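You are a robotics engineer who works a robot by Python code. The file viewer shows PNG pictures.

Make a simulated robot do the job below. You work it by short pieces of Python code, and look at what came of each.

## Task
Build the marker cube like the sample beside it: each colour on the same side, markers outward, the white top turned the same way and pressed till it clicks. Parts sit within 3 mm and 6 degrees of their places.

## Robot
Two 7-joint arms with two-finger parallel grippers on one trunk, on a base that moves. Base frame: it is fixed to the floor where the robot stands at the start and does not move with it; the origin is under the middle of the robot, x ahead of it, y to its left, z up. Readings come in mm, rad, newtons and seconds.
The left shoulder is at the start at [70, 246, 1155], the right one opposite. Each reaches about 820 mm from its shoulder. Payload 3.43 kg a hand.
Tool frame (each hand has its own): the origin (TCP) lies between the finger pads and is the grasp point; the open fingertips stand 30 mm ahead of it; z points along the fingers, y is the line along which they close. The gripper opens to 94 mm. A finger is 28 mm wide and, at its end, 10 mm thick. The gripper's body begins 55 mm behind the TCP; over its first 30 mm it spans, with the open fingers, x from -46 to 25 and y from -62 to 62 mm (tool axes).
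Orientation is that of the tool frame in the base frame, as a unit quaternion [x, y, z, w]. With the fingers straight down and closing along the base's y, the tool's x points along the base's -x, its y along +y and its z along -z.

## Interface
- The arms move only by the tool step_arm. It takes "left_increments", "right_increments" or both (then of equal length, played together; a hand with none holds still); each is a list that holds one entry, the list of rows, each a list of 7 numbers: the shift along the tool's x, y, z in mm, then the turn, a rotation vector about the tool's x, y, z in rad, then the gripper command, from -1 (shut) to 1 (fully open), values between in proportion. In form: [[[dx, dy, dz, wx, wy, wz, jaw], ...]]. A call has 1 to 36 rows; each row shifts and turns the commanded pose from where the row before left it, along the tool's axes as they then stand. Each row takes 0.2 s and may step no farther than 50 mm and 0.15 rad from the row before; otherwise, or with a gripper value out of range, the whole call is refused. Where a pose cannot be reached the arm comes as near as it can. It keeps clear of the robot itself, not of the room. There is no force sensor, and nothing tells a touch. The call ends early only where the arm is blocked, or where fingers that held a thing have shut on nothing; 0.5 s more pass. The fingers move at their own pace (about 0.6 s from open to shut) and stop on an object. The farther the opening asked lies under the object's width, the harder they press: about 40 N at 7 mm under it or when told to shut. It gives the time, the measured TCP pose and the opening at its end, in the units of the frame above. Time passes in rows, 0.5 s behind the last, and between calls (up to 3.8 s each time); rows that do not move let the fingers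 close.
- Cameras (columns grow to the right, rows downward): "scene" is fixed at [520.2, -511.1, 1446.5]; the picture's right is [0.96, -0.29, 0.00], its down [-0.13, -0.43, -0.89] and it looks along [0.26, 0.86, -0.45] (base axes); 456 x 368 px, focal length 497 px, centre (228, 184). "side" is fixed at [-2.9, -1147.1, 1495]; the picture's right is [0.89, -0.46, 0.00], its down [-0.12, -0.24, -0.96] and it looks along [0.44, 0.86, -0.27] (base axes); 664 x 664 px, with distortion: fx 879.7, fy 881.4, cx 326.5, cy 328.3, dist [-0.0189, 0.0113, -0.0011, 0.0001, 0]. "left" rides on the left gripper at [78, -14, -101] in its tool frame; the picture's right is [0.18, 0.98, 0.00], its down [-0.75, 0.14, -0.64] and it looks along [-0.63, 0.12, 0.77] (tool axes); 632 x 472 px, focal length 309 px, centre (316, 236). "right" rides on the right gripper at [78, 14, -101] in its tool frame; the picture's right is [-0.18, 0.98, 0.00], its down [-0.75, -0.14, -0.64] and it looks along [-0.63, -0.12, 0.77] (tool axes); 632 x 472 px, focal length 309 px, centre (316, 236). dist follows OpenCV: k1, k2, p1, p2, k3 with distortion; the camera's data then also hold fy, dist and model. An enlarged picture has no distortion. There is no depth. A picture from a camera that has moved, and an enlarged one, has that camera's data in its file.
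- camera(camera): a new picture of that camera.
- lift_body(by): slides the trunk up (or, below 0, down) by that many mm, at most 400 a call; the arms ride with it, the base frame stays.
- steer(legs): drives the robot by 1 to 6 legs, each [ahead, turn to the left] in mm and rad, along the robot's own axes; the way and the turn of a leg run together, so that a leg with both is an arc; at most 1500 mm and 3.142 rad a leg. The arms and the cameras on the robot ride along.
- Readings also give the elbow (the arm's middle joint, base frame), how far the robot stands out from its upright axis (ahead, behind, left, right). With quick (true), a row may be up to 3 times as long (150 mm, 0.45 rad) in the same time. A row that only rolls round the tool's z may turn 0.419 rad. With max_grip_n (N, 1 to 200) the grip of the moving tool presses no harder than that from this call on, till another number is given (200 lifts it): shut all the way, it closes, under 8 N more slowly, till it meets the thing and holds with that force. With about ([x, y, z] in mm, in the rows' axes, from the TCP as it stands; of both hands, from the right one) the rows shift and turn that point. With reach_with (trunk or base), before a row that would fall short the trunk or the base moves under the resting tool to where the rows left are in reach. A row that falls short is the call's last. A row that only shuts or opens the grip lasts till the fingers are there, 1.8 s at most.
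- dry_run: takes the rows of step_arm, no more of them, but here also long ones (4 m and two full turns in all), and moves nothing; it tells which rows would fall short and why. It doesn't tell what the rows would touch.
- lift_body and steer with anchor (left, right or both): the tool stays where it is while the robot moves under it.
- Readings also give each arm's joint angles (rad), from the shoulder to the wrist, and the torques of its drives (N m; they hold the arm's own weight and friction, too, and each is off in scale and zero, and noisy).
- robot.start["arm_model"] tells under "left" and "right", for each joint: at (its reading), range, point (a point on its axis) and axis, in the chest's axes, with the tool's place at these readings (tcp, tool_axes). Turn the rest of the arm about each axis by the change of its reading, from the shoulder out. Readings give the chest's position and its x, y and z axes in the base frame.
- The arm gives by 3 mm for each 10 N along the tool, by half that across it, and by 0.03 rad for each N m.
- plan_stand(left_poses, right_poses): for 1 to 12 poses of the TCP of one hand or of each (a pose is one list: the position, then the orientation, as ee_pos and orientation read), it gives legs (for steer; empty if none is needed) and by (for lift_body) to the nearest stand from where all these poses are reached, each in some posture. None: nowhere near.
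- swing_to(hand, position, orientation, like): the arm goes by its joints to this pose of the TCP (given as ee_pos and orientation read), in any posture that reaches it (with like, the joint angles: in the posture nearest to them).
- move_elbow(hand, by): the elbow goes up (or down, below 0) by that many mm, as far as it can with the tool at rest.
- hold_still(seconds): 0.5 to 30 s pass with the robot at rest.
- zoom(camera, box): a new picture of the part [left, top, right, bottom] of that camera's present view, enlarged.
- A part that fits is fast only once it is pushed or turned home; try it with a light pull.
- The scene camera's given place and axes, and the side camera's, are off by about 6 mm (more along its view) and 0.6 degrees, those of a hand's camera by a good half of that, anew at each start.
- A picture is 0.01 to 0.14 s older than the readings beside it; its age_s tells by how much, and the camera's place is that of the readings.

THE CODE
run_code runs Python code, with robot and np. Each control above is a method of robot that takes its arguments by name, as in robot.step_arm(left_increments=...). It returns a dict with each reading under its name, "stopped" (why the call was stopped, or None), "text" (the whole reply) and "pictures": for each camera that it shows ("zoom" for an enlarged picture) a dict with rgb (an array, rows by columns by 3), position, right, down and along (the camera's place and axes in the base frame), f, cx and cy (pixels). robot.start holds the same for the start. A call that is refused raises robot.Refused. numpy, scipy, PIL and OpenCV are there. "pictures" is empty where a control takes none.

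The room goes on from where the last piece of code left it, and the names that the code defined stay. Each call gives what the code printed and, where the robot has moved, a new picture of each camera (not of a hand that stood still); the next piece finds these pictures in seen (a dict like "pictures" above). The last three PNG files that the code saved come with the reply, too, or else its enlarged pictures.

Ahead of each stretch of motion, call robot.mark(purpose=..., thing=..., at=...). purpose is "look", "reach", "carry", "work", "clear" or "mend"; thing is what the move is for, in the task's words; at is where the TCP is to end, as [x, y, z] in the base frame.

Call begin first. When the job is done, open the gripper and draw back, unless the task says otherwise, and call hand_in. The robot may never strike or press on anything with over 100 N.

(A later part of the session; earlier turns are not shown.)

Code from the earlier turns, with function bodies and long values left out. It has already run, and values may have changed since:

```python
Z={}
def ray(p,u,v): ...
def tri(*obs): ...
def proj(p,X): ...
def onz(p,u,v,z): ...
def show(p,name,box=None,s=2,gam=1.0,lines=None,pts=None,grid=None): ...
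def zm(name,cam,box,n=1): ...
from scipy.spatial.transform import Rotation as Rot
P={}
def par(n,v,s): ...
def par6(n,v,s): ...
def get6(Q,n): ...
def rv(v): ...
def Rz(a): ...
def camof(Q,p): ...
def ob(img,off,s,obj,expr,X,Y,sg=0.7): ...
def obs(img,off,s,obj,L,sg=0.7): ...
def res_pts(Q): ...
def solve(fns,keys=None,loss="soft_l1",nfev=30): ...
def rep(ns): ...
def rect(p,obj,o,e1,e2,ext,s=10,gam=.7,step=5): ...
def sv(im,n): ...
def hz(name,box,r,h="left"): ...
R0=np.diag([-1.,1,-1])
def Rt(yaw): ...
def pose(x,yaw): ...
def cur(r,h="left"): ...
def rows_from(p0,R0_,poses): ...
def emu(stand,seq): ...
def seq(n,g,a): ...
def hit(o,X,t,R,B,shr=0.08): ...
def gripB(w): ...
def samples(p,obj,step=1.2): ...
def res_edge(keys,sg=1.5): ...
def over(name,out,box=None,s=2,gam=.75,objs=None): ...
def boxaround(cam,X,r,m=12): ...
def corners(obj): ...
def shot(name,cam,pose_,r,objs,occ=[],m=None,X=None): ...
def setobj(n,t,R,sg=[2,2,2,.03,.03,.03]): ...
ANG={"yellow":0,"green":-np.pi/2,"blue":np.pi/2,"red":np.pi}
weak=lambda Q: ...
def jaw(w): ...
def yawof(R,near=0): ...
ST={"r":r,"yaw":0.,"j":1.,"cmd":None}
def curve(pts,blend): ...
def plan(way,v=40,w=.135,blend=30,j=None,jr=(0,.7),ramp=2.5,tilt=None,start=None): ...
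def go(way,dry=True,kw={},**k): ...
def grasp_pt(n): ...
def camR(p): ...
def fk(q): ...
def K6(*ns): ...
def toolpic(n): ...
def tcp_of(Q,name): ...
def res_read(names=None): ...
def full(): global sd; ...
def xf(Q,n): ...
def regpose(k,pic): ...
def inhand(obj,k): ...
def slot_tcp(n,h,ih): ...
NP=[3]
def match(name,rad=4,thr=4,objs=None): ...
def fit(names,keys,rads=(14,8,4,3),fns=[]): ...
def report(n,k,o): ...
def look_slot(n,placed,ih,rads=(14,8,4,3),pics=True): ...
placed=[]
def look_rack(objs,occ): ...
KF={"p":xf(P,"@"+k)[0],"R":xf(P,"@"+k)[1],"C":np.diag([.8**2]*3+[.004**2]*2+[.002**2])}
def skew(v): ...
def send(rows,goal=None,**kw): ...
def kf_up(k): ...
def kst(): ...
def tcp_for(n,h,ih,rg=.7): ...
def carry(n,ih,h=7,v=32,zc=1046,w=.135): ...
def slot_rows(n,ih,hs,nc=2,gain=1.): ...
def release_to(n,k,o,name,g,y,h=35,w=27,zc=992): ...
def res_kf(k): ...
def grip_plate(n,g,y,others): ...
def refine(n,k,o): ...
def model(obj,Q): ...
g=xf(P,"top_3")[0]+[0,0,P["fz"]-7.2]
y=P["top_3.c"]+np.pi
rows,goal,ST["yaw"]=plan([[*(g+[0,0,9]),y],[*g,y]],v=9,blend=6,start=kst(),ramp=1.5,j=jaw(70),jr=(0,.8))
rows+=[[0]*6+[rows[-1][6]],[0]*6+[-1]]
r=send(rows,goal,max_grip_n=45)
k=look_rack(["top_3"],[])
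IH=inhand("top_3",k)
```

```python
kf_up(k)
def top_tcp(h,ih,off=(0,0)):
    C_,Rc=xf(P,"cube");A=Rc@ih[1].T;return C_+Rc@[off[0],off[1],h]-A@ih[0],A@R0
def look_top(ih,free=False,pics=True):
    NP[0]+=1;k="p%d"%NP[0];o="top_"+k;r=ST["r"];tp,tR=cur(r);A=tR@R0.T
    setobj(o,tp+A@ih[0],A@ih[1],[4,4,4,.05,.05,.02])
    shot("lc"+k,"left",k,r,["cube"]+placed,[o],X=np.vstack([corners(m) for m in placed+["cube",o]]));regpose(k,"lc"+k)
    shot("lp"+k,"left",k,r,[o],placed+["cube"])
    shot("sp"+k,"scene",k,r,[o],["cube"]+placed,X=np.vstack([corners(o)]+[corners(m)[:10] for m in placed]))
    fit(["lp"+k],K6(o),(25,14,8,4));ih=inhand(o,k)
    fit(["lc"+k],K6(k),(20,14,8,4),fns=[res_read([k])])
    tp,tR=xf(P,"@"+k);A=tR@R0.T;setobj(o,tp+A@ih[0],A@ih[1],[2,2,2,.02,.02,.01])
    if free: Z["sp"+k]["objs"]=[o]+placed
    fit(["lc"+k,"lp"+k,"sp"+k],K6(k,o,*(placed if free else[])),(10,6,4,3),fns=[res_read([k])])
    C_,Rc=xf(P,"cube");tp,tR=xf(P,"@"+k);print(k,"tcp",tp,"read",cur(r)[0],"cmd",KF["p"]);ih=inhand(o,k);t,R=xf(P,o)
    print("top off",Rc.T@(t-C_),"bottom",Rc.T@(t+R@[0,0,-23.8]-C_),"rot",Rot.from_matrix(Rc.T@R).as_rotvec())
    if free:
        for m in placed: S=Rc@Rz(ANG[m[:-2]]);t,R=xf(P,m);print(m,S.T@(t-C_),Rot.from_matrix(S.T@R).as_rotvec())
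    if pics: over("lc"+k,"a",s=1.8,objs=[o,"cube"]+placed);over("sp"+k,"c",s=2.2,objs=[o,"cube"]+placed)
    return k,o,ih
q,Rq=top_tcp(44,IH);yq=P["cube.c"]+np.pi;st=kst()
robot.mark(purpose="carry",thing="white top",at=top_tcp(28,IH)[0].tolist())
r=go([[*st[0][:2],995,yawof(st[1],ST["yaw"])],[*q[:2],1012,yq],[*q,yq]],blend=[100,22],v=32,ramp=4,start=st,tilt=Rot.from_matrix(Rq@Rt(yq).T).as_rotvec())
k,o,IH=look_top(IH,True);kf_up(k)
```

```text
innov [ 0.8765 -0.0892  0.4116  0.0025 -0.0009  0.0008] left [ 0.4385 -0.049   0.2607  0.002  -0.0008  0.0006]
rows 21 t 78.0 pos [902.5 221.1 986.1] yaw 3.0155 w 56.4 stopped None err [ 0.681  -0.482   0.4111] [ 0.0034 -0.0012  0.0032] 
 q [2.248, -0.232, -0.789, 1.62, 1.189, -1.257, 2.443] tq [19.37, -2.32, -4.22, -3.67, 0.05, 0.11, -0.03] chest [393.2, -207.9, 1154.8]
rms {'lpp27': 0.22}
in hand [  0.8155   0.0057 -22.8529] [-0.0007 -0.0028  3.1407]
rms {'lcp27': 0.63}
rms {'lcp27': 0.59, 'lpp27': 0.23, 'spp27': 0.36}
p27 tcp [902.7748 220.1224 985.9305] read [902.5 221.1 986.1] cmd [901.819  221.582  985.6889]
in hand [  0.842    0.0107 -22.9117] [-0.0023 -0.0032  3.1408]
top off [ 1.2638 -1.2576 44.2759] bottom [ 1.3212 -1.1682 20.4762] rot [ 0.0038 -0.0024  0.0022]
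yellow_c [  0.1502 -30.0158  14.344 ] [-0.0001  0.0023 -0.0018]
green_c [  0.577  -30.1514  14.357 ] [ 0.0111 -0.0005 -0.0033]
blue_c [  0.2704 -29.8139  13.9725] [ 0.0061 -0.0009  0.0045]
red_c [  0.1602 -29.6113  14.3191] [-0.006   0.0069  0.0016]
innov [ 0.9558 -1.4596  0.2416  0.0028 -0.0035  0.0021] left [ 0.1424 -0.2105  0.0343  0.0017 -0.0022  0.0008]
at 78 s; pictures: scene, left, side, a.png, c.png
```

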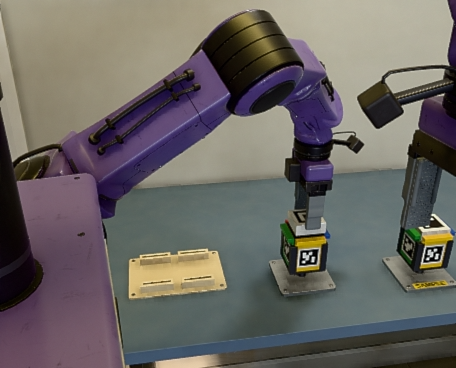

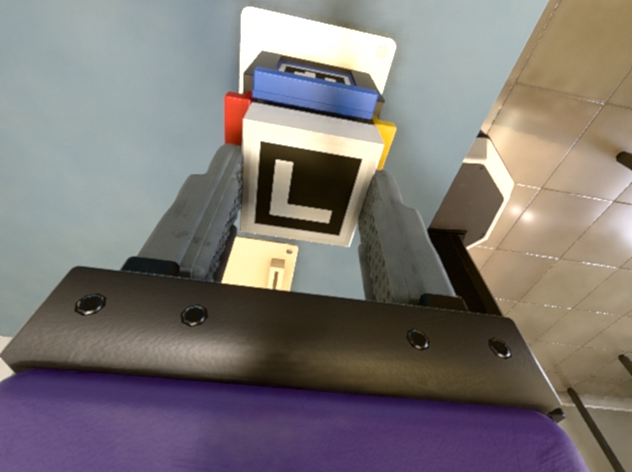

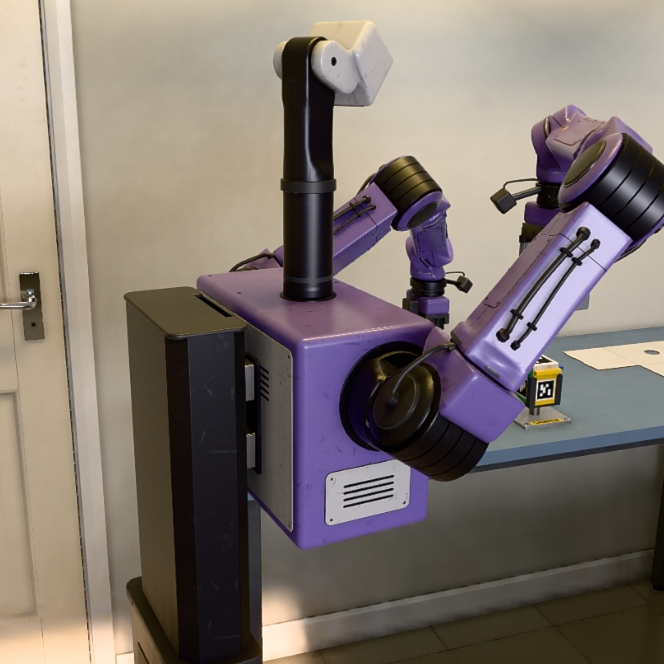

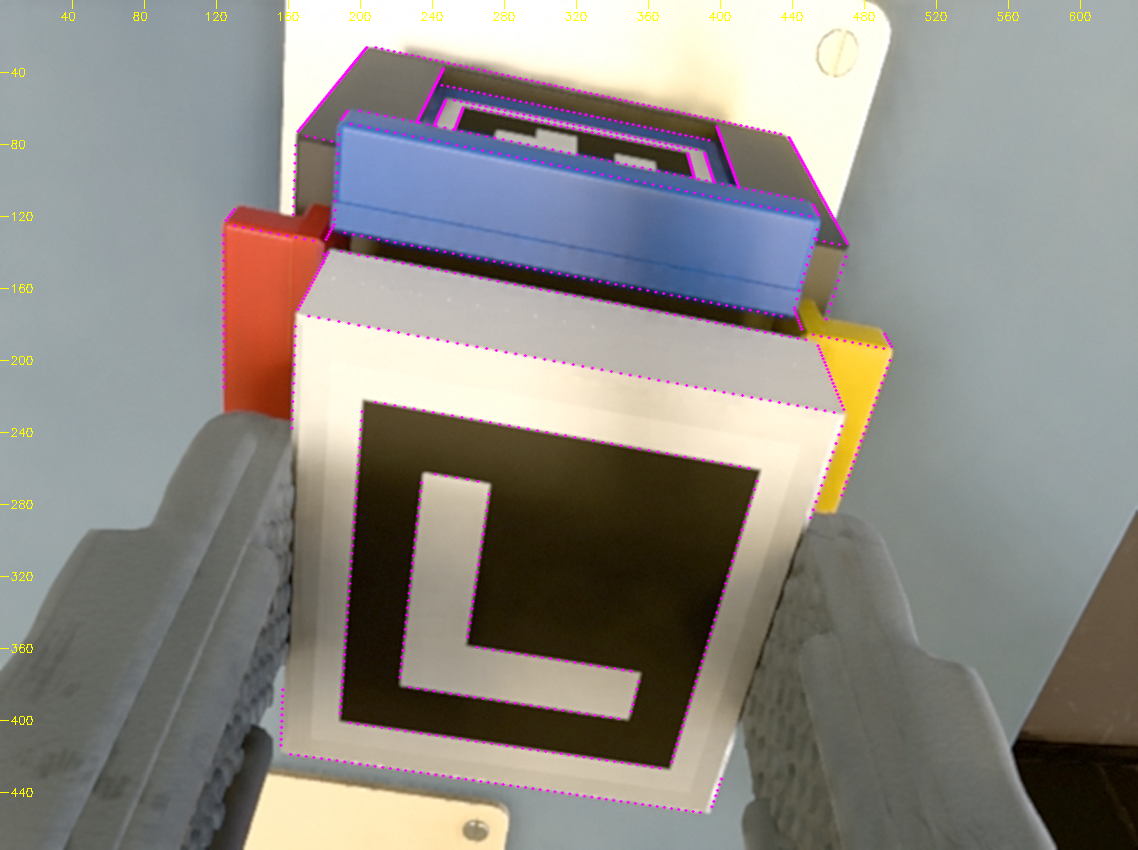

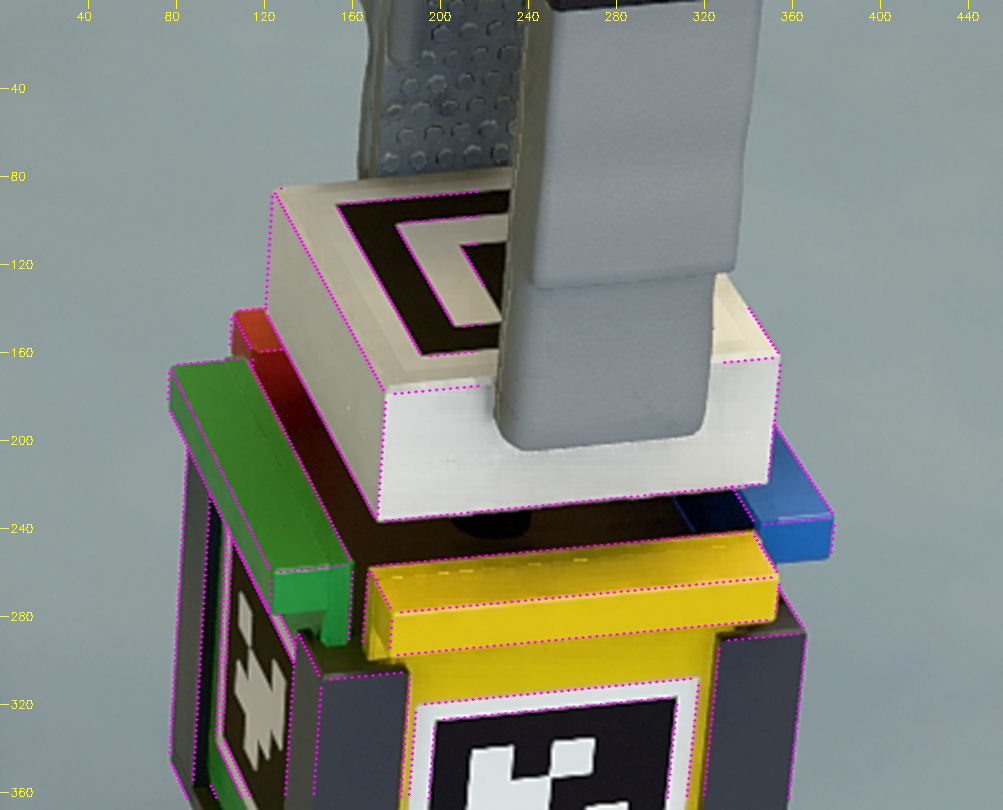

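```python
def top_rows(ih,hs,nc=2,gain=1.,off=(0,0)):
    p0,Rk=kst();out=[]
    for i,h in enumerate(hs):
        f=min(1,(i+1)/nc)*gain;q,Rq=top_tcp(h,ih,off)
        out.append((p0+(q-p0)*[f,f,1],rv(f*Rot.from_matrix(Rq@Rk.T).as_rotvec())@Rk,ST["j"]))
    return rows_from(p0,Rk,out),out[-1]
r=send(*top_rows(IH,[42.5,40.5,38.5,36,33.5]))
k,o,IH=look_top(IH)
```

```text
rows 5 t 79.4 pos [899.4 220.8 976.4] yaw 3.0155 w 56.4 stopped None err [-2.3506 -0.8098  1.247 ] [ 0.004  -0.0006  0.0033] 
 q [2.234, -0.227, -0.782, 1.63, 1.19, -1.229, 2.423] tq [19.48, -2.16, -4.4, -3.89, 0.05, 0.11, -0.07] chest [393.2, -208.0, 1154.8]
rms {'lpp28': 0.25}
in hand [  0.8458   0.0089 -22.9073] [-0.0014 -0.0023  3.1407]
rms {'lcp28': 0.61}
rms {'lcp28': 0.58, 'lpp28': 0.24, 'spp28': 0.22}
p28 tcp [900.6529 221.2164 975.754 ] read [899.4 220.8 976.4] cmd [901.7506 221.6098 975.153 ]
in hand [  0.8379   0.0036 -22.8934] [-0.0018 -0.0044  3.1411]
top off [-0.989  -0.4295 34.1181] bottom [-0.9348 -0.346  10.3183] rot [ 0.0035 -0.0023  0.0023]
at 79 s; pictures: scene, left, side, a.png, c.png
```

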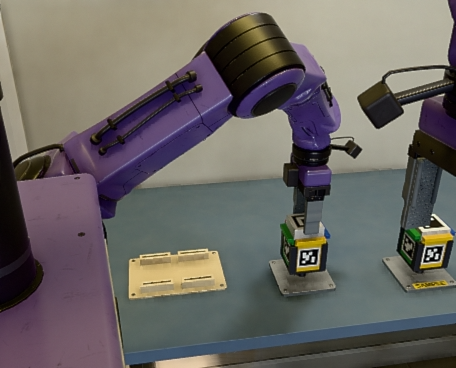

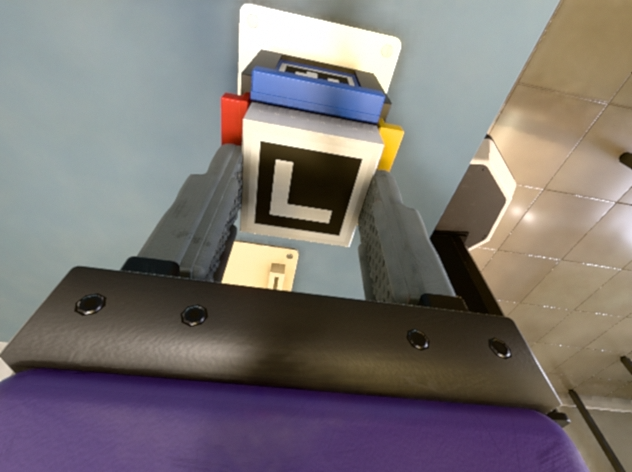

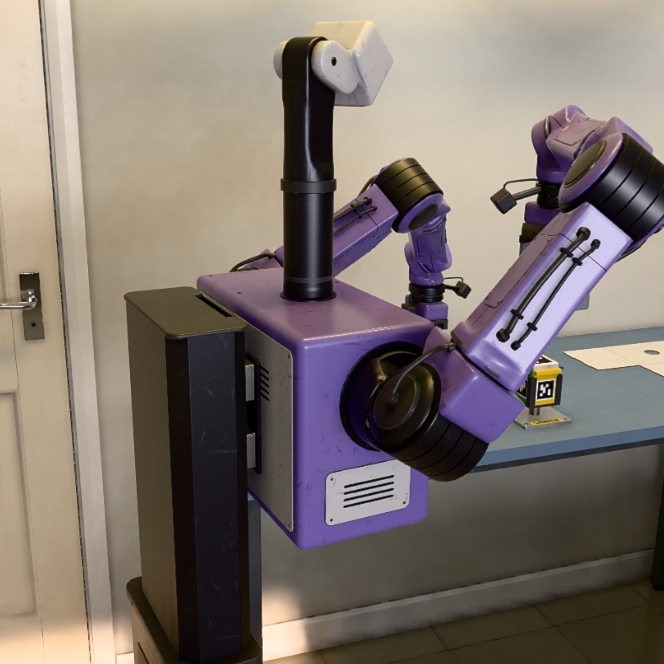

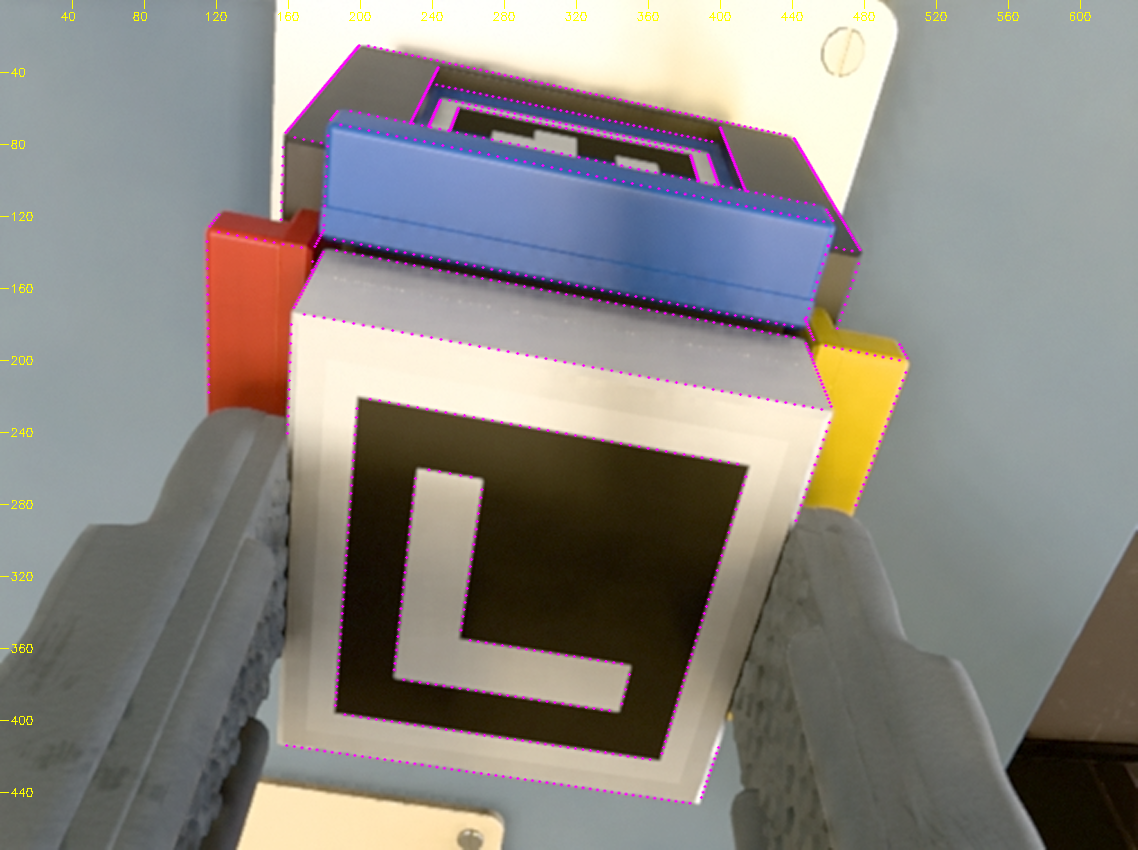

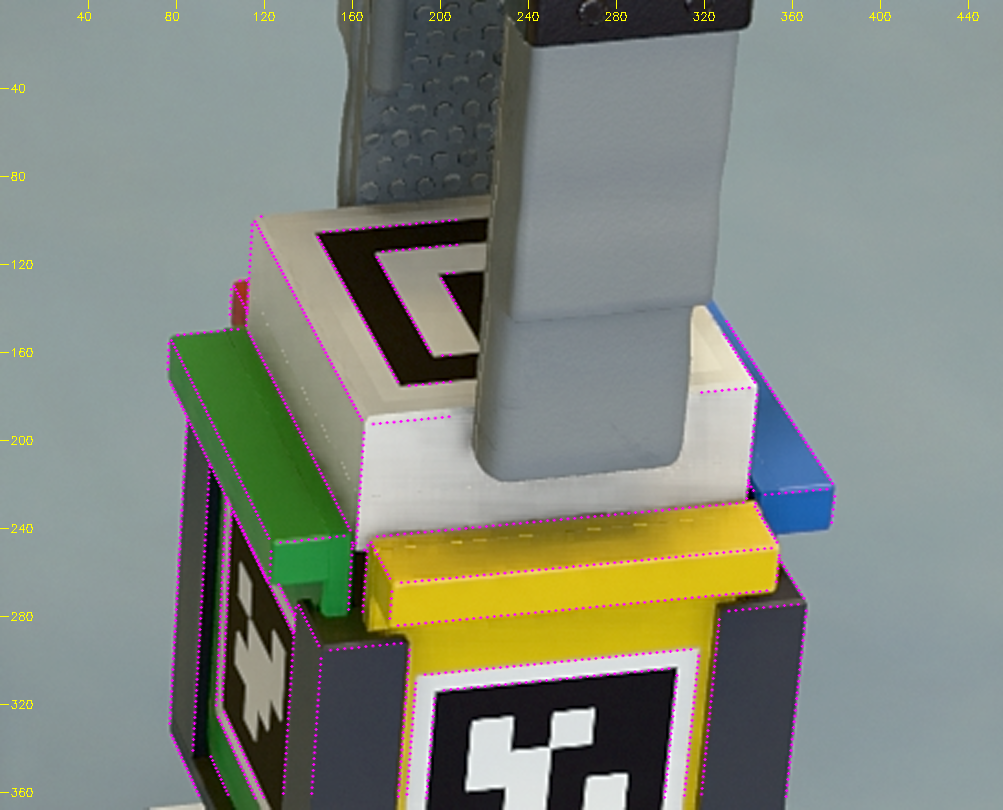

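```python
kf_up(k);tq0=np.array(r["left_joint torques"])
def force(r,tq0):
    q=np.array(r["left_joint angles"]);J=np.array([(fk(q+1e-4*np.eye(7)[i])[0]-fk(q)[0])/1e-4/1000 for i in range(7)])
    return np.linalg.lstsq(J,np.array(r["left_joint torques"])-tq0,rcond=None)[0]
robot.mark(purpose="work",thing="white top",at=top_tcp(23.8,IH)[0].tolist())
r=send(*top_rows(IH,[32,30,27.5,25,22.5,20,18,17.5]))
print("force on the part",force(r,tq0))
k,o,IH2=look_top(IH)
```

```text
innov [-1.0977 -0.3935  0.601   0.004  -0.0025  0.0021] left [-0.578  -0.2107  0.3129  0.0029 -0.0018  0.0013]
rows 8 t 81.1 pos [901.2 222.4 966. ] yaw 3.0095 w 56.4 stopped None err [-0.5509  0.8151  6.8656] [ 0.0011 -0.0027 -0.0024] 
 q [2.215, -0.213, -0.771, 1.62, 1.19, -1.208, 2.407] tq [12.29, -0.52, -1.52, -1.84, -0.18, -0.51, 0.0] chest [392.5, -209.2, 1155.5]
force on the part [  1.4289   1.5195 -15.7796]
rms {'lpp29': 0.23}
in hand [  0.8265  -0.0091 -22.8749] [-0.0042 -0.0037  3.1408]
rms {'lcp29': 0.67}
rms {'lcp29': 0.63, 'lpp29': 0.26, 'spp29': 0.28}
p29 tcp [901.6147 221.4705 965.7734] read [901.2 222.4 966. ] cmd [901.7509 221.5849 959.1344]
in hand [  0.8964   0.0013 -23.0109] [ 0.0062  0.0067 -3.1414]
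top off [-0.0918 -0.086  24.0185] bottom [-0.069  -0.0801  0.2185] rot [ 0.0002 -0.001  -0.0025]
at 81 s; pictures: scene, left, side, a.png, c.png
```

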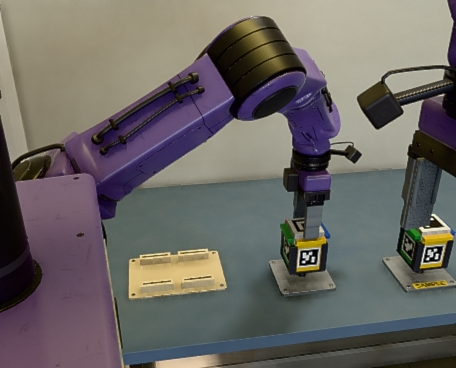

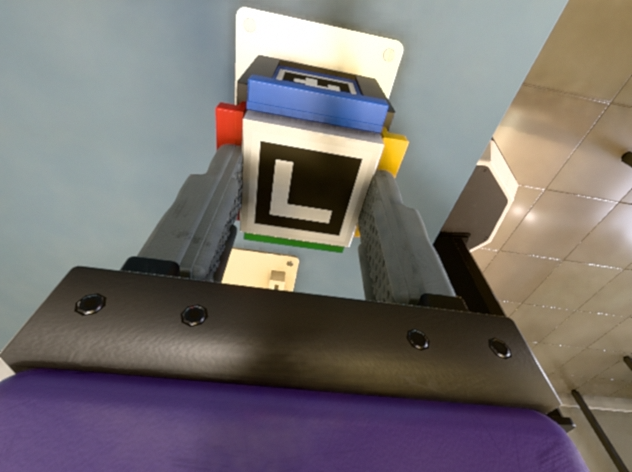

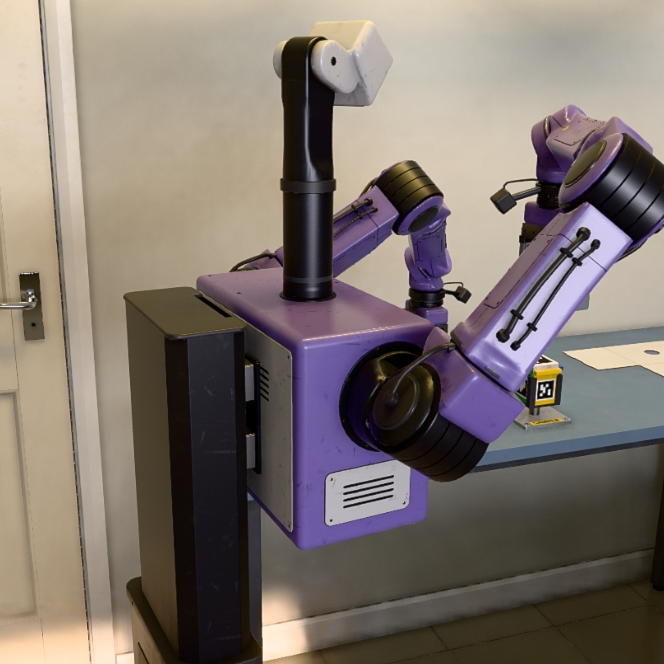

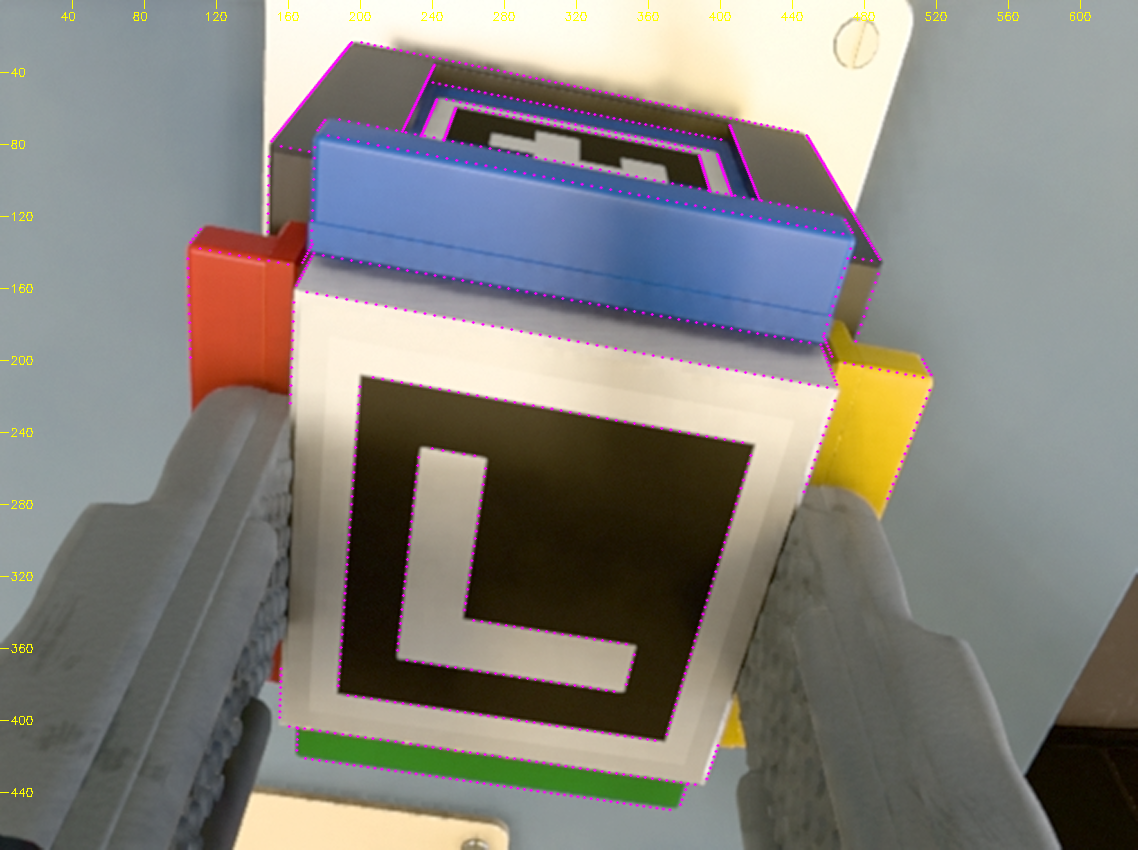

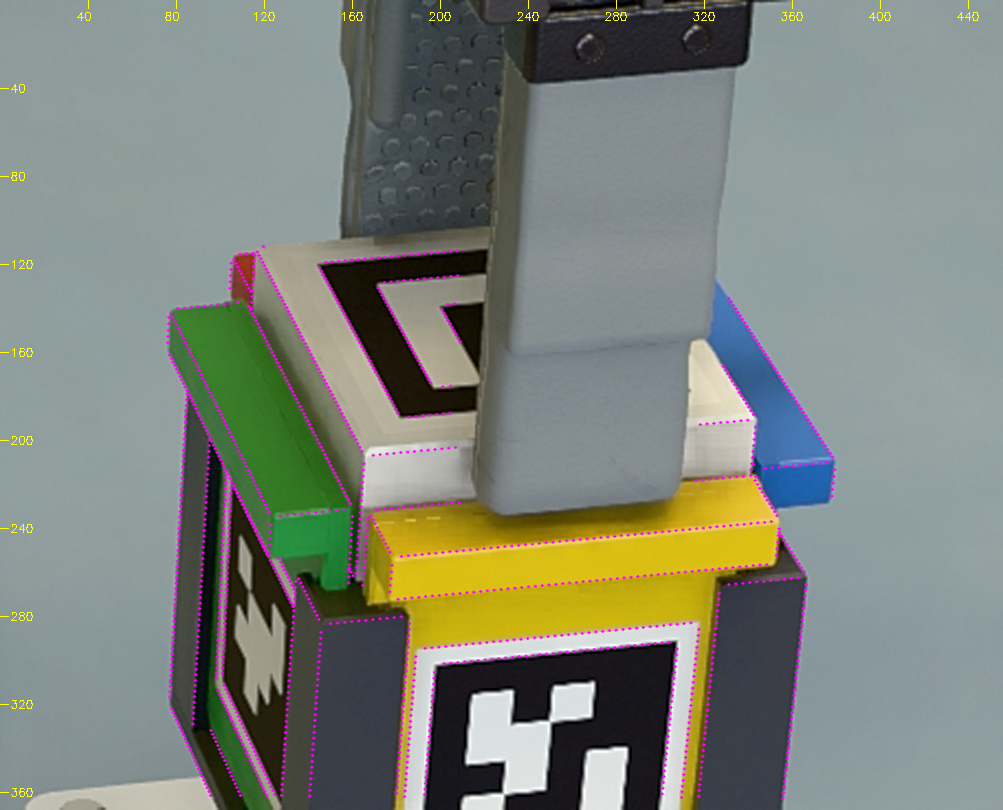

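```python
r=send([[0,0,2,0,0,0,-1],[0,0,1.5,0,0,0,-1]])
print("force on the part",force(r,tq0))
k,o,IH2=look_top(IH,pics=False);over("sp"+k,"c",s=2.2);
```

```text
rows 2 t 81.7 pos [901.2 222.4 966. ] yaw 3.0095 w 56.4 stopped None 
 q [2.211, -0.209, -0.77, 1.614, 1.189, -1.21, 2.41] tq [9.34, -0.12, -0.27, -1.64, 0.02, -0.36, 0.01] chest [392.0, -209.2, 1156.6]
force on the part [  4.2203   2.5941 -23.0674]
rms {'lpp30': 0.23}
in hand [  0.8043   0.0003 -22.8526] [-0.0045 -0.0027  3.1407]
rms {'lcp30': 0.65}
rms {'lcp30': 0.63, 'lpp30': 0.25, 'spp30': 0.27}
p30 tcp [901.6105 221.444  965.764 ] read [901.2 222.4 966. ] cmd [901.7562 221.5941 955.6344]
in hand [  0.8841   0.0101 -23.0043] [-0.0068 -0.006   3.1415]
top off [-0.0819 -0.1188 24.0158] bottom [-0.0702 -0.0991  0.2158] rot [ 0.0008 -0.0005 -0.0027]
at 82 s; pictures: scene, side, c.png
```

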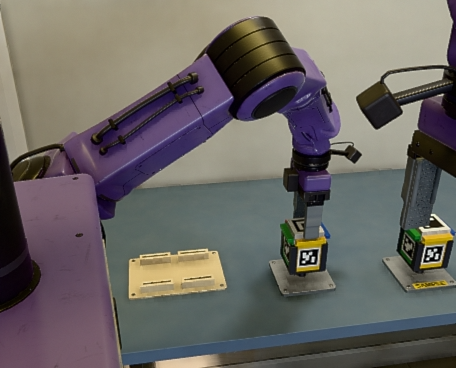

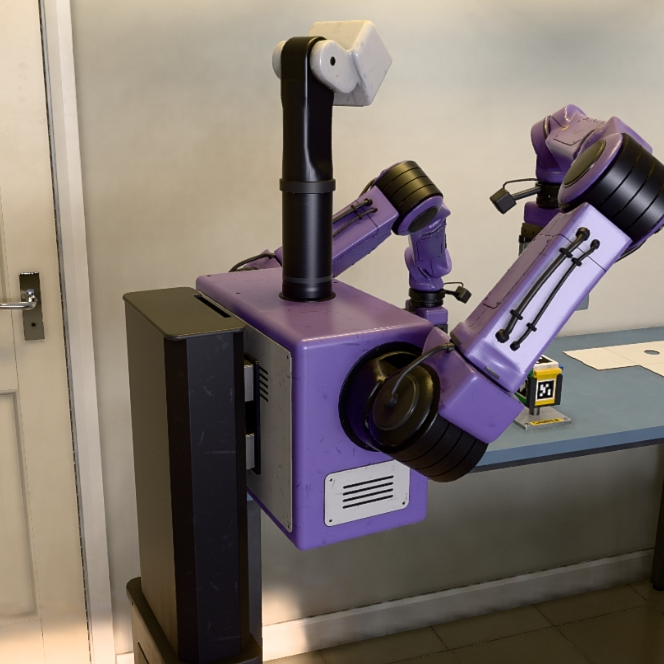

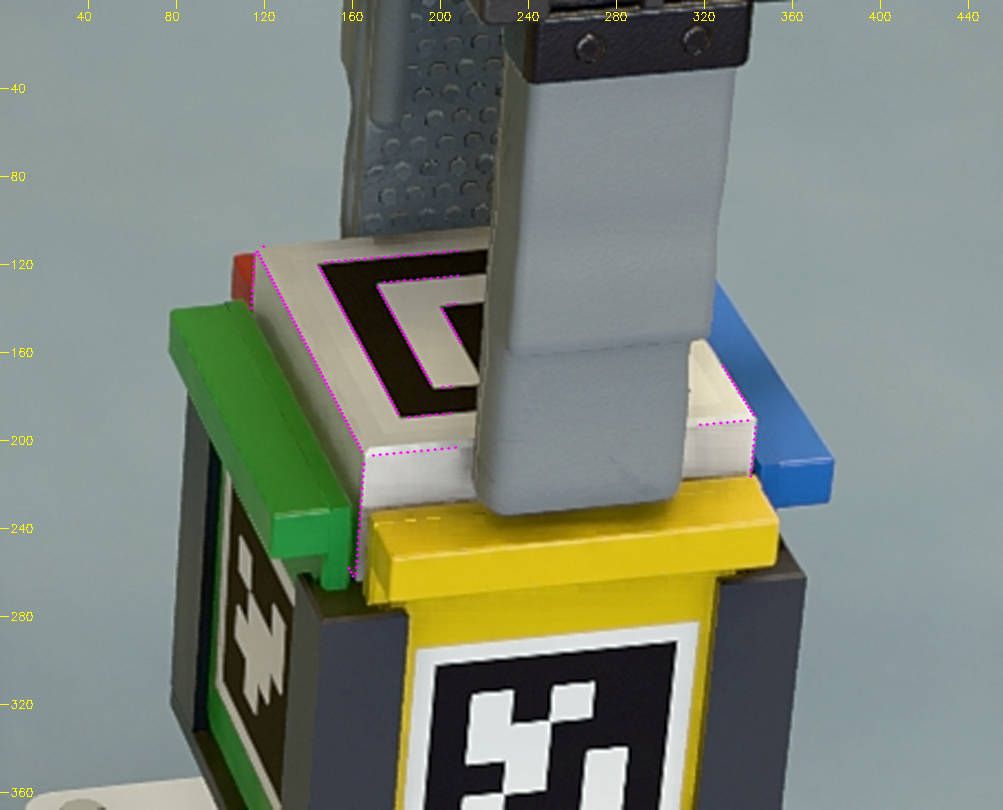

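```python
r=send([[0,0,-d,0,0,0,-1] for d in(3,4,3,1.6,1.0)])
print("force on the part",force(r,tq0))
k,o,IH2=look_top(IH,pics=False);over("sp"+k,"c",s=2.2);
```

```text
rows 5 t 82.8 pos [901.3 222.5 966. ] yaw 3.0095 w 56.4 stopped None 
 q [2.222, -0.215, -0.768, 1.627, 1.185, -1.206, 2.409] tq [23.17, -3.24, -4.7, -4.8, -0.04, -0.1, -0.04] chest [393.6, -207.7, 1154.6]
force on the part [-1.8612 -3.5445  8.3826]
rms {'lpp31': 0.24}
in hand [  0.8194  -0.0005 -22.8669] [-0.0041 -0.0031  3.1407]
rms {'lcp31': 0.65}
rms {'lcp31': 0.63, 'lpp31': 0.26, 'spp31': 0.25}
p31 tcp [901.6914 221.5269 965.7609] read [901.3 222.5 966. ] cmd [901.7372 221.5609 968.2344]
in hand [  0.8906   0.0079 -23.0043] [-0.0062 -0.0057  3.1414]
top off [-0.047  -0.0611 24.0134] bottom [-0.0541 -0.0746  0.2134] rot [-0.0006  0.0003 -0.0028]
at 83 s; pictures: scene, side, c.png
```

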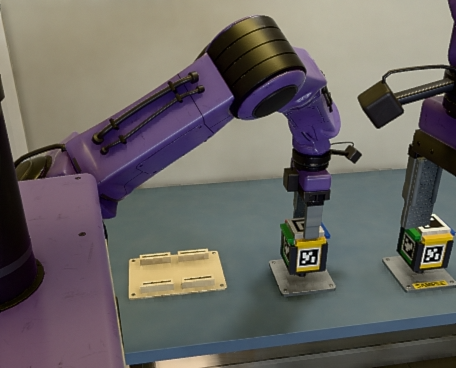

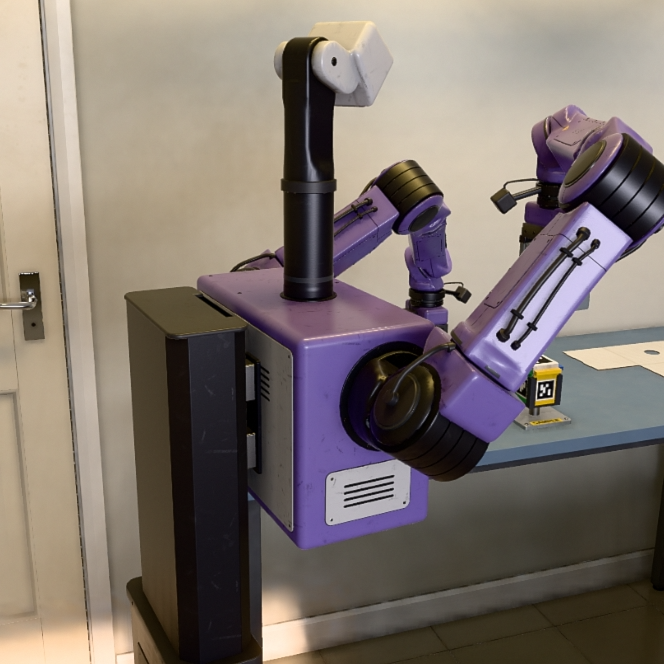

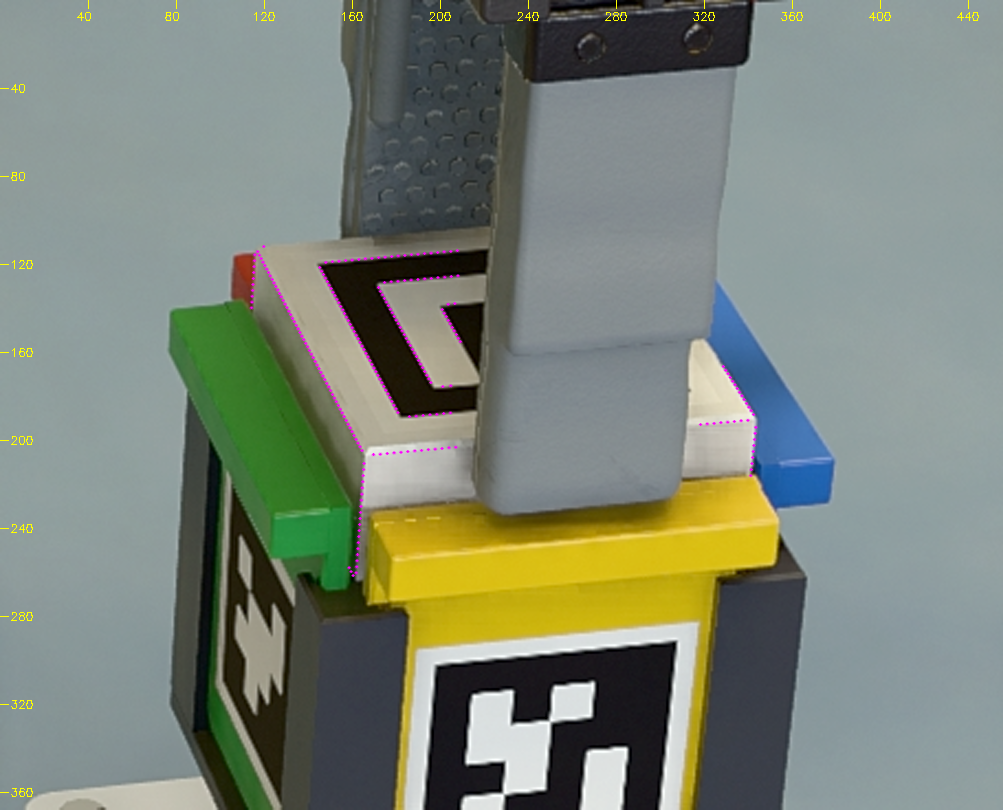

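```python
p0,Rk=kst();e=p0+[-25,0,135];y=yawof(Rk,ST["yaw"])
robot.mark(purpose="clear",thing="white top",at=e.tolist())
ST["j"]=jaw(76)
rows,goal,_=plan([[*(p0+[0,0,60]),y],[*e,y]],blend=35,v=30,ramp=2.5,j=1,jr=(0,.5),start=(p0,Rk))
r=send([[0]*6+[jaw(76)]]+rows,goal)
setobj("top_c",*xf(P,o),[1,1,1,.005,.005,.005]);allo=placed+["top_c"]
NP[0]+=1;k="p%d"%NP[0]
shot("lf","left",k,r,["cube"]+allo);regpose(k,"lf");shot("sf","scene",k,r,["cube"]+allo)
fit(["lf"],K6(k),(20,14,8,4),fns=[res_read([k])]);fit(["lf","sf"],K6(k,*allo),(4,3),fns=[res_read([k])])
C_,Rc=xf(P,"cube");Cs,Rs=xf(P,"samp")
for m in allo:
    t,R=xf(P,m);ts,Rq=xf(P,m[:-1]+"s");print(m,"mm from the sample's place",Rc.T@(t-C_)-Rs.T@(ts-Cs),"deg",np.degrees(Rot.from_matrix((Rs.T@Rq).T@Rc.T@R).magnitude()).round(2))
show(Z["lf"],"a",None,1.5);zm("sb","scene",[262,180,456,320]);show(Z["sb"],"b",None,2.5);show(Z["sf"],"c",None,2);
```

```text
rows 9 t 85.4 pos [ 875.2  222.1 1103.6] yaw 3.0075 w 94.0 stopped None err [-1.5372  0.5391  0.3656] [-0.0035  0.0082 -0.0044] 
 q [2.508, -0.248, -0.817, 1.634, 1.072, -1.497, 2.588] tq [17.77, -2.85, -3.7, -4.71, 0.0, -0.02, -0.02] chest [393.1, -208.3, 1154.9]
rms {'lf': 0.57}
rms {'lf': 0.4, 'sf': 0.41}
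yellow_c mm from the sample's place [ 0.2493 -0.546  -0.0727] deg 0.64
green_c mm from the sample's place [-0.4702 -0.3096 -0.1988] deg 0.69
blue_c mm from the sample's place [ 1.0533  0.0056 -1.0619] deg 0.57
red_c mm from the sample's place [-0.5616 -0.4443  0.1797] deg 1.8
top_c mm from the sample's place [ 0.0369 -0.0943  0.0573] deg 0.27
at 85 s; pictures: scene, left, side, a.png, b.png, c.png
```

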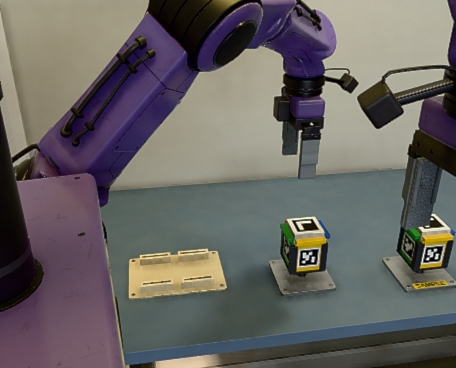

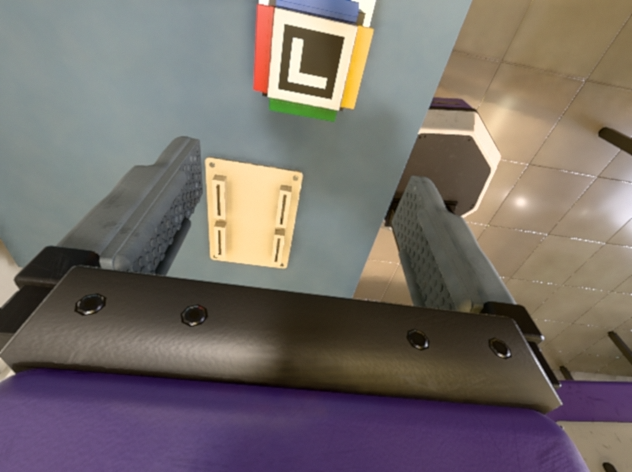

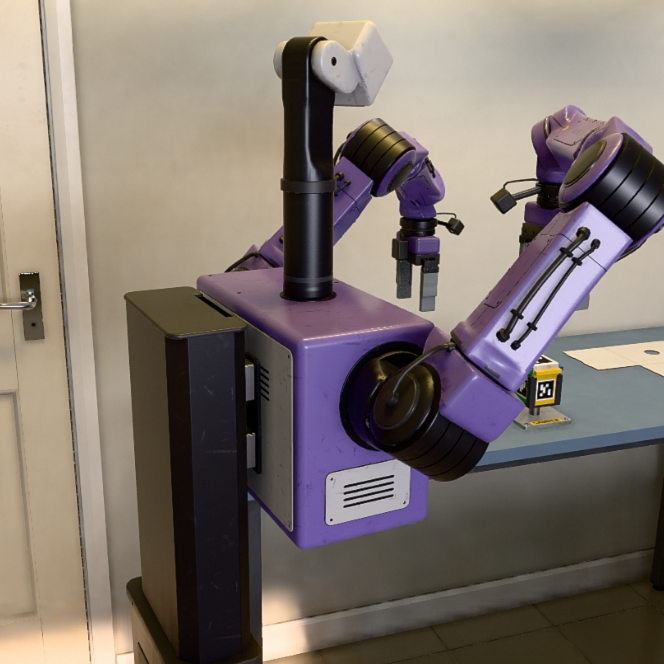

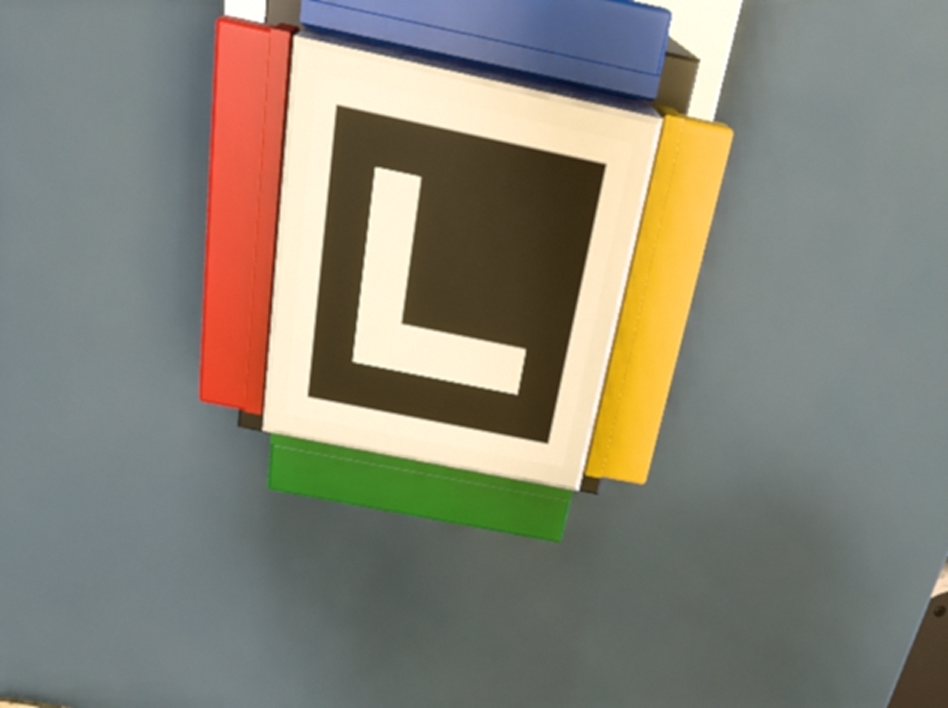

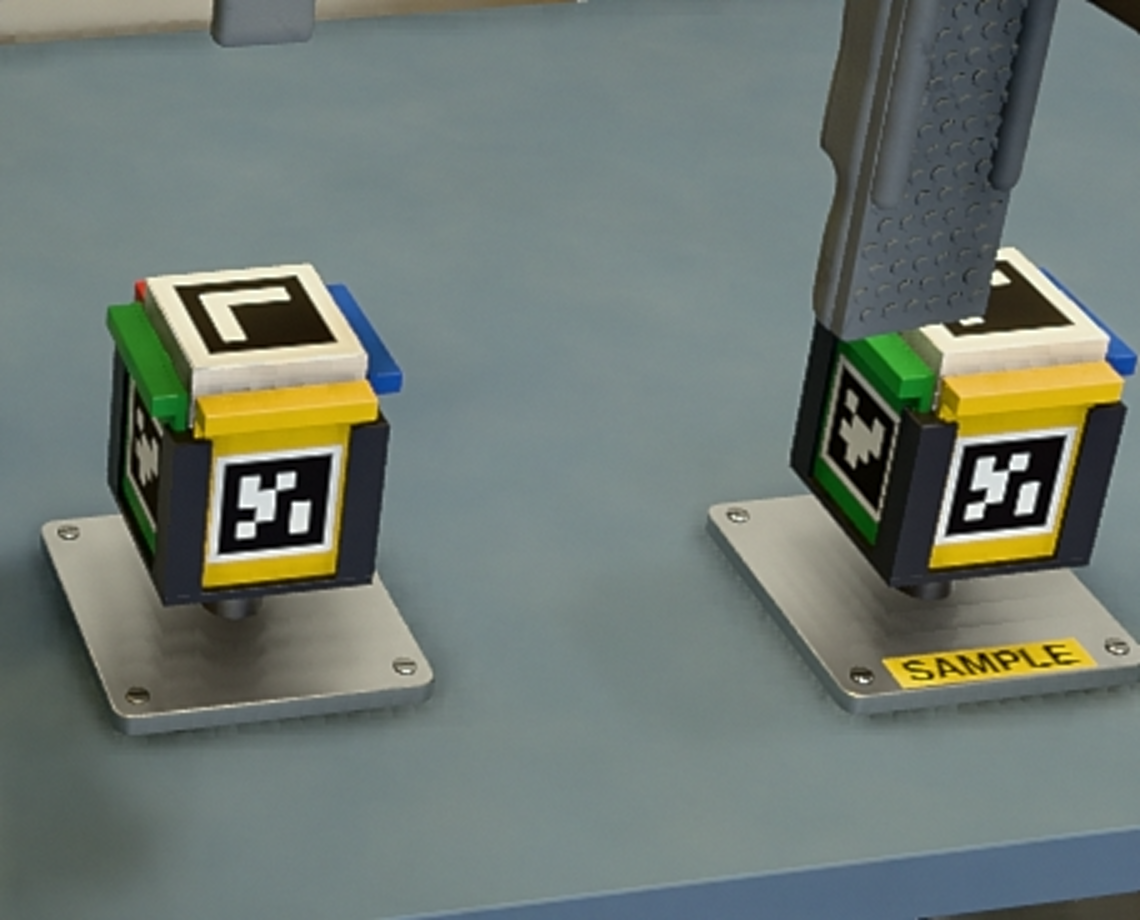

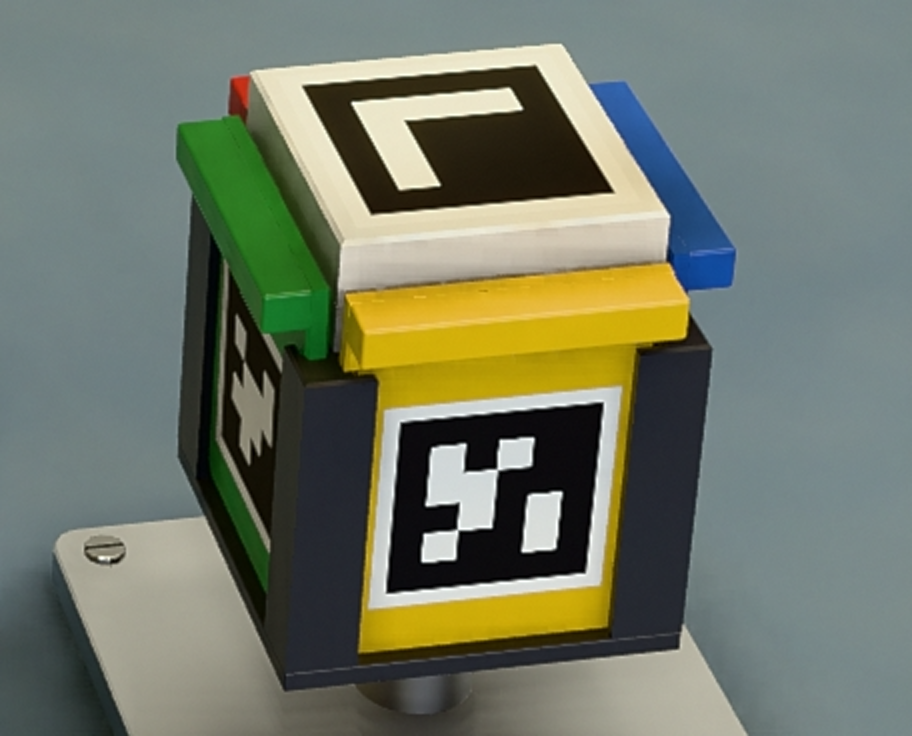

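Request:
hand_in()

```text
Handed in.
```

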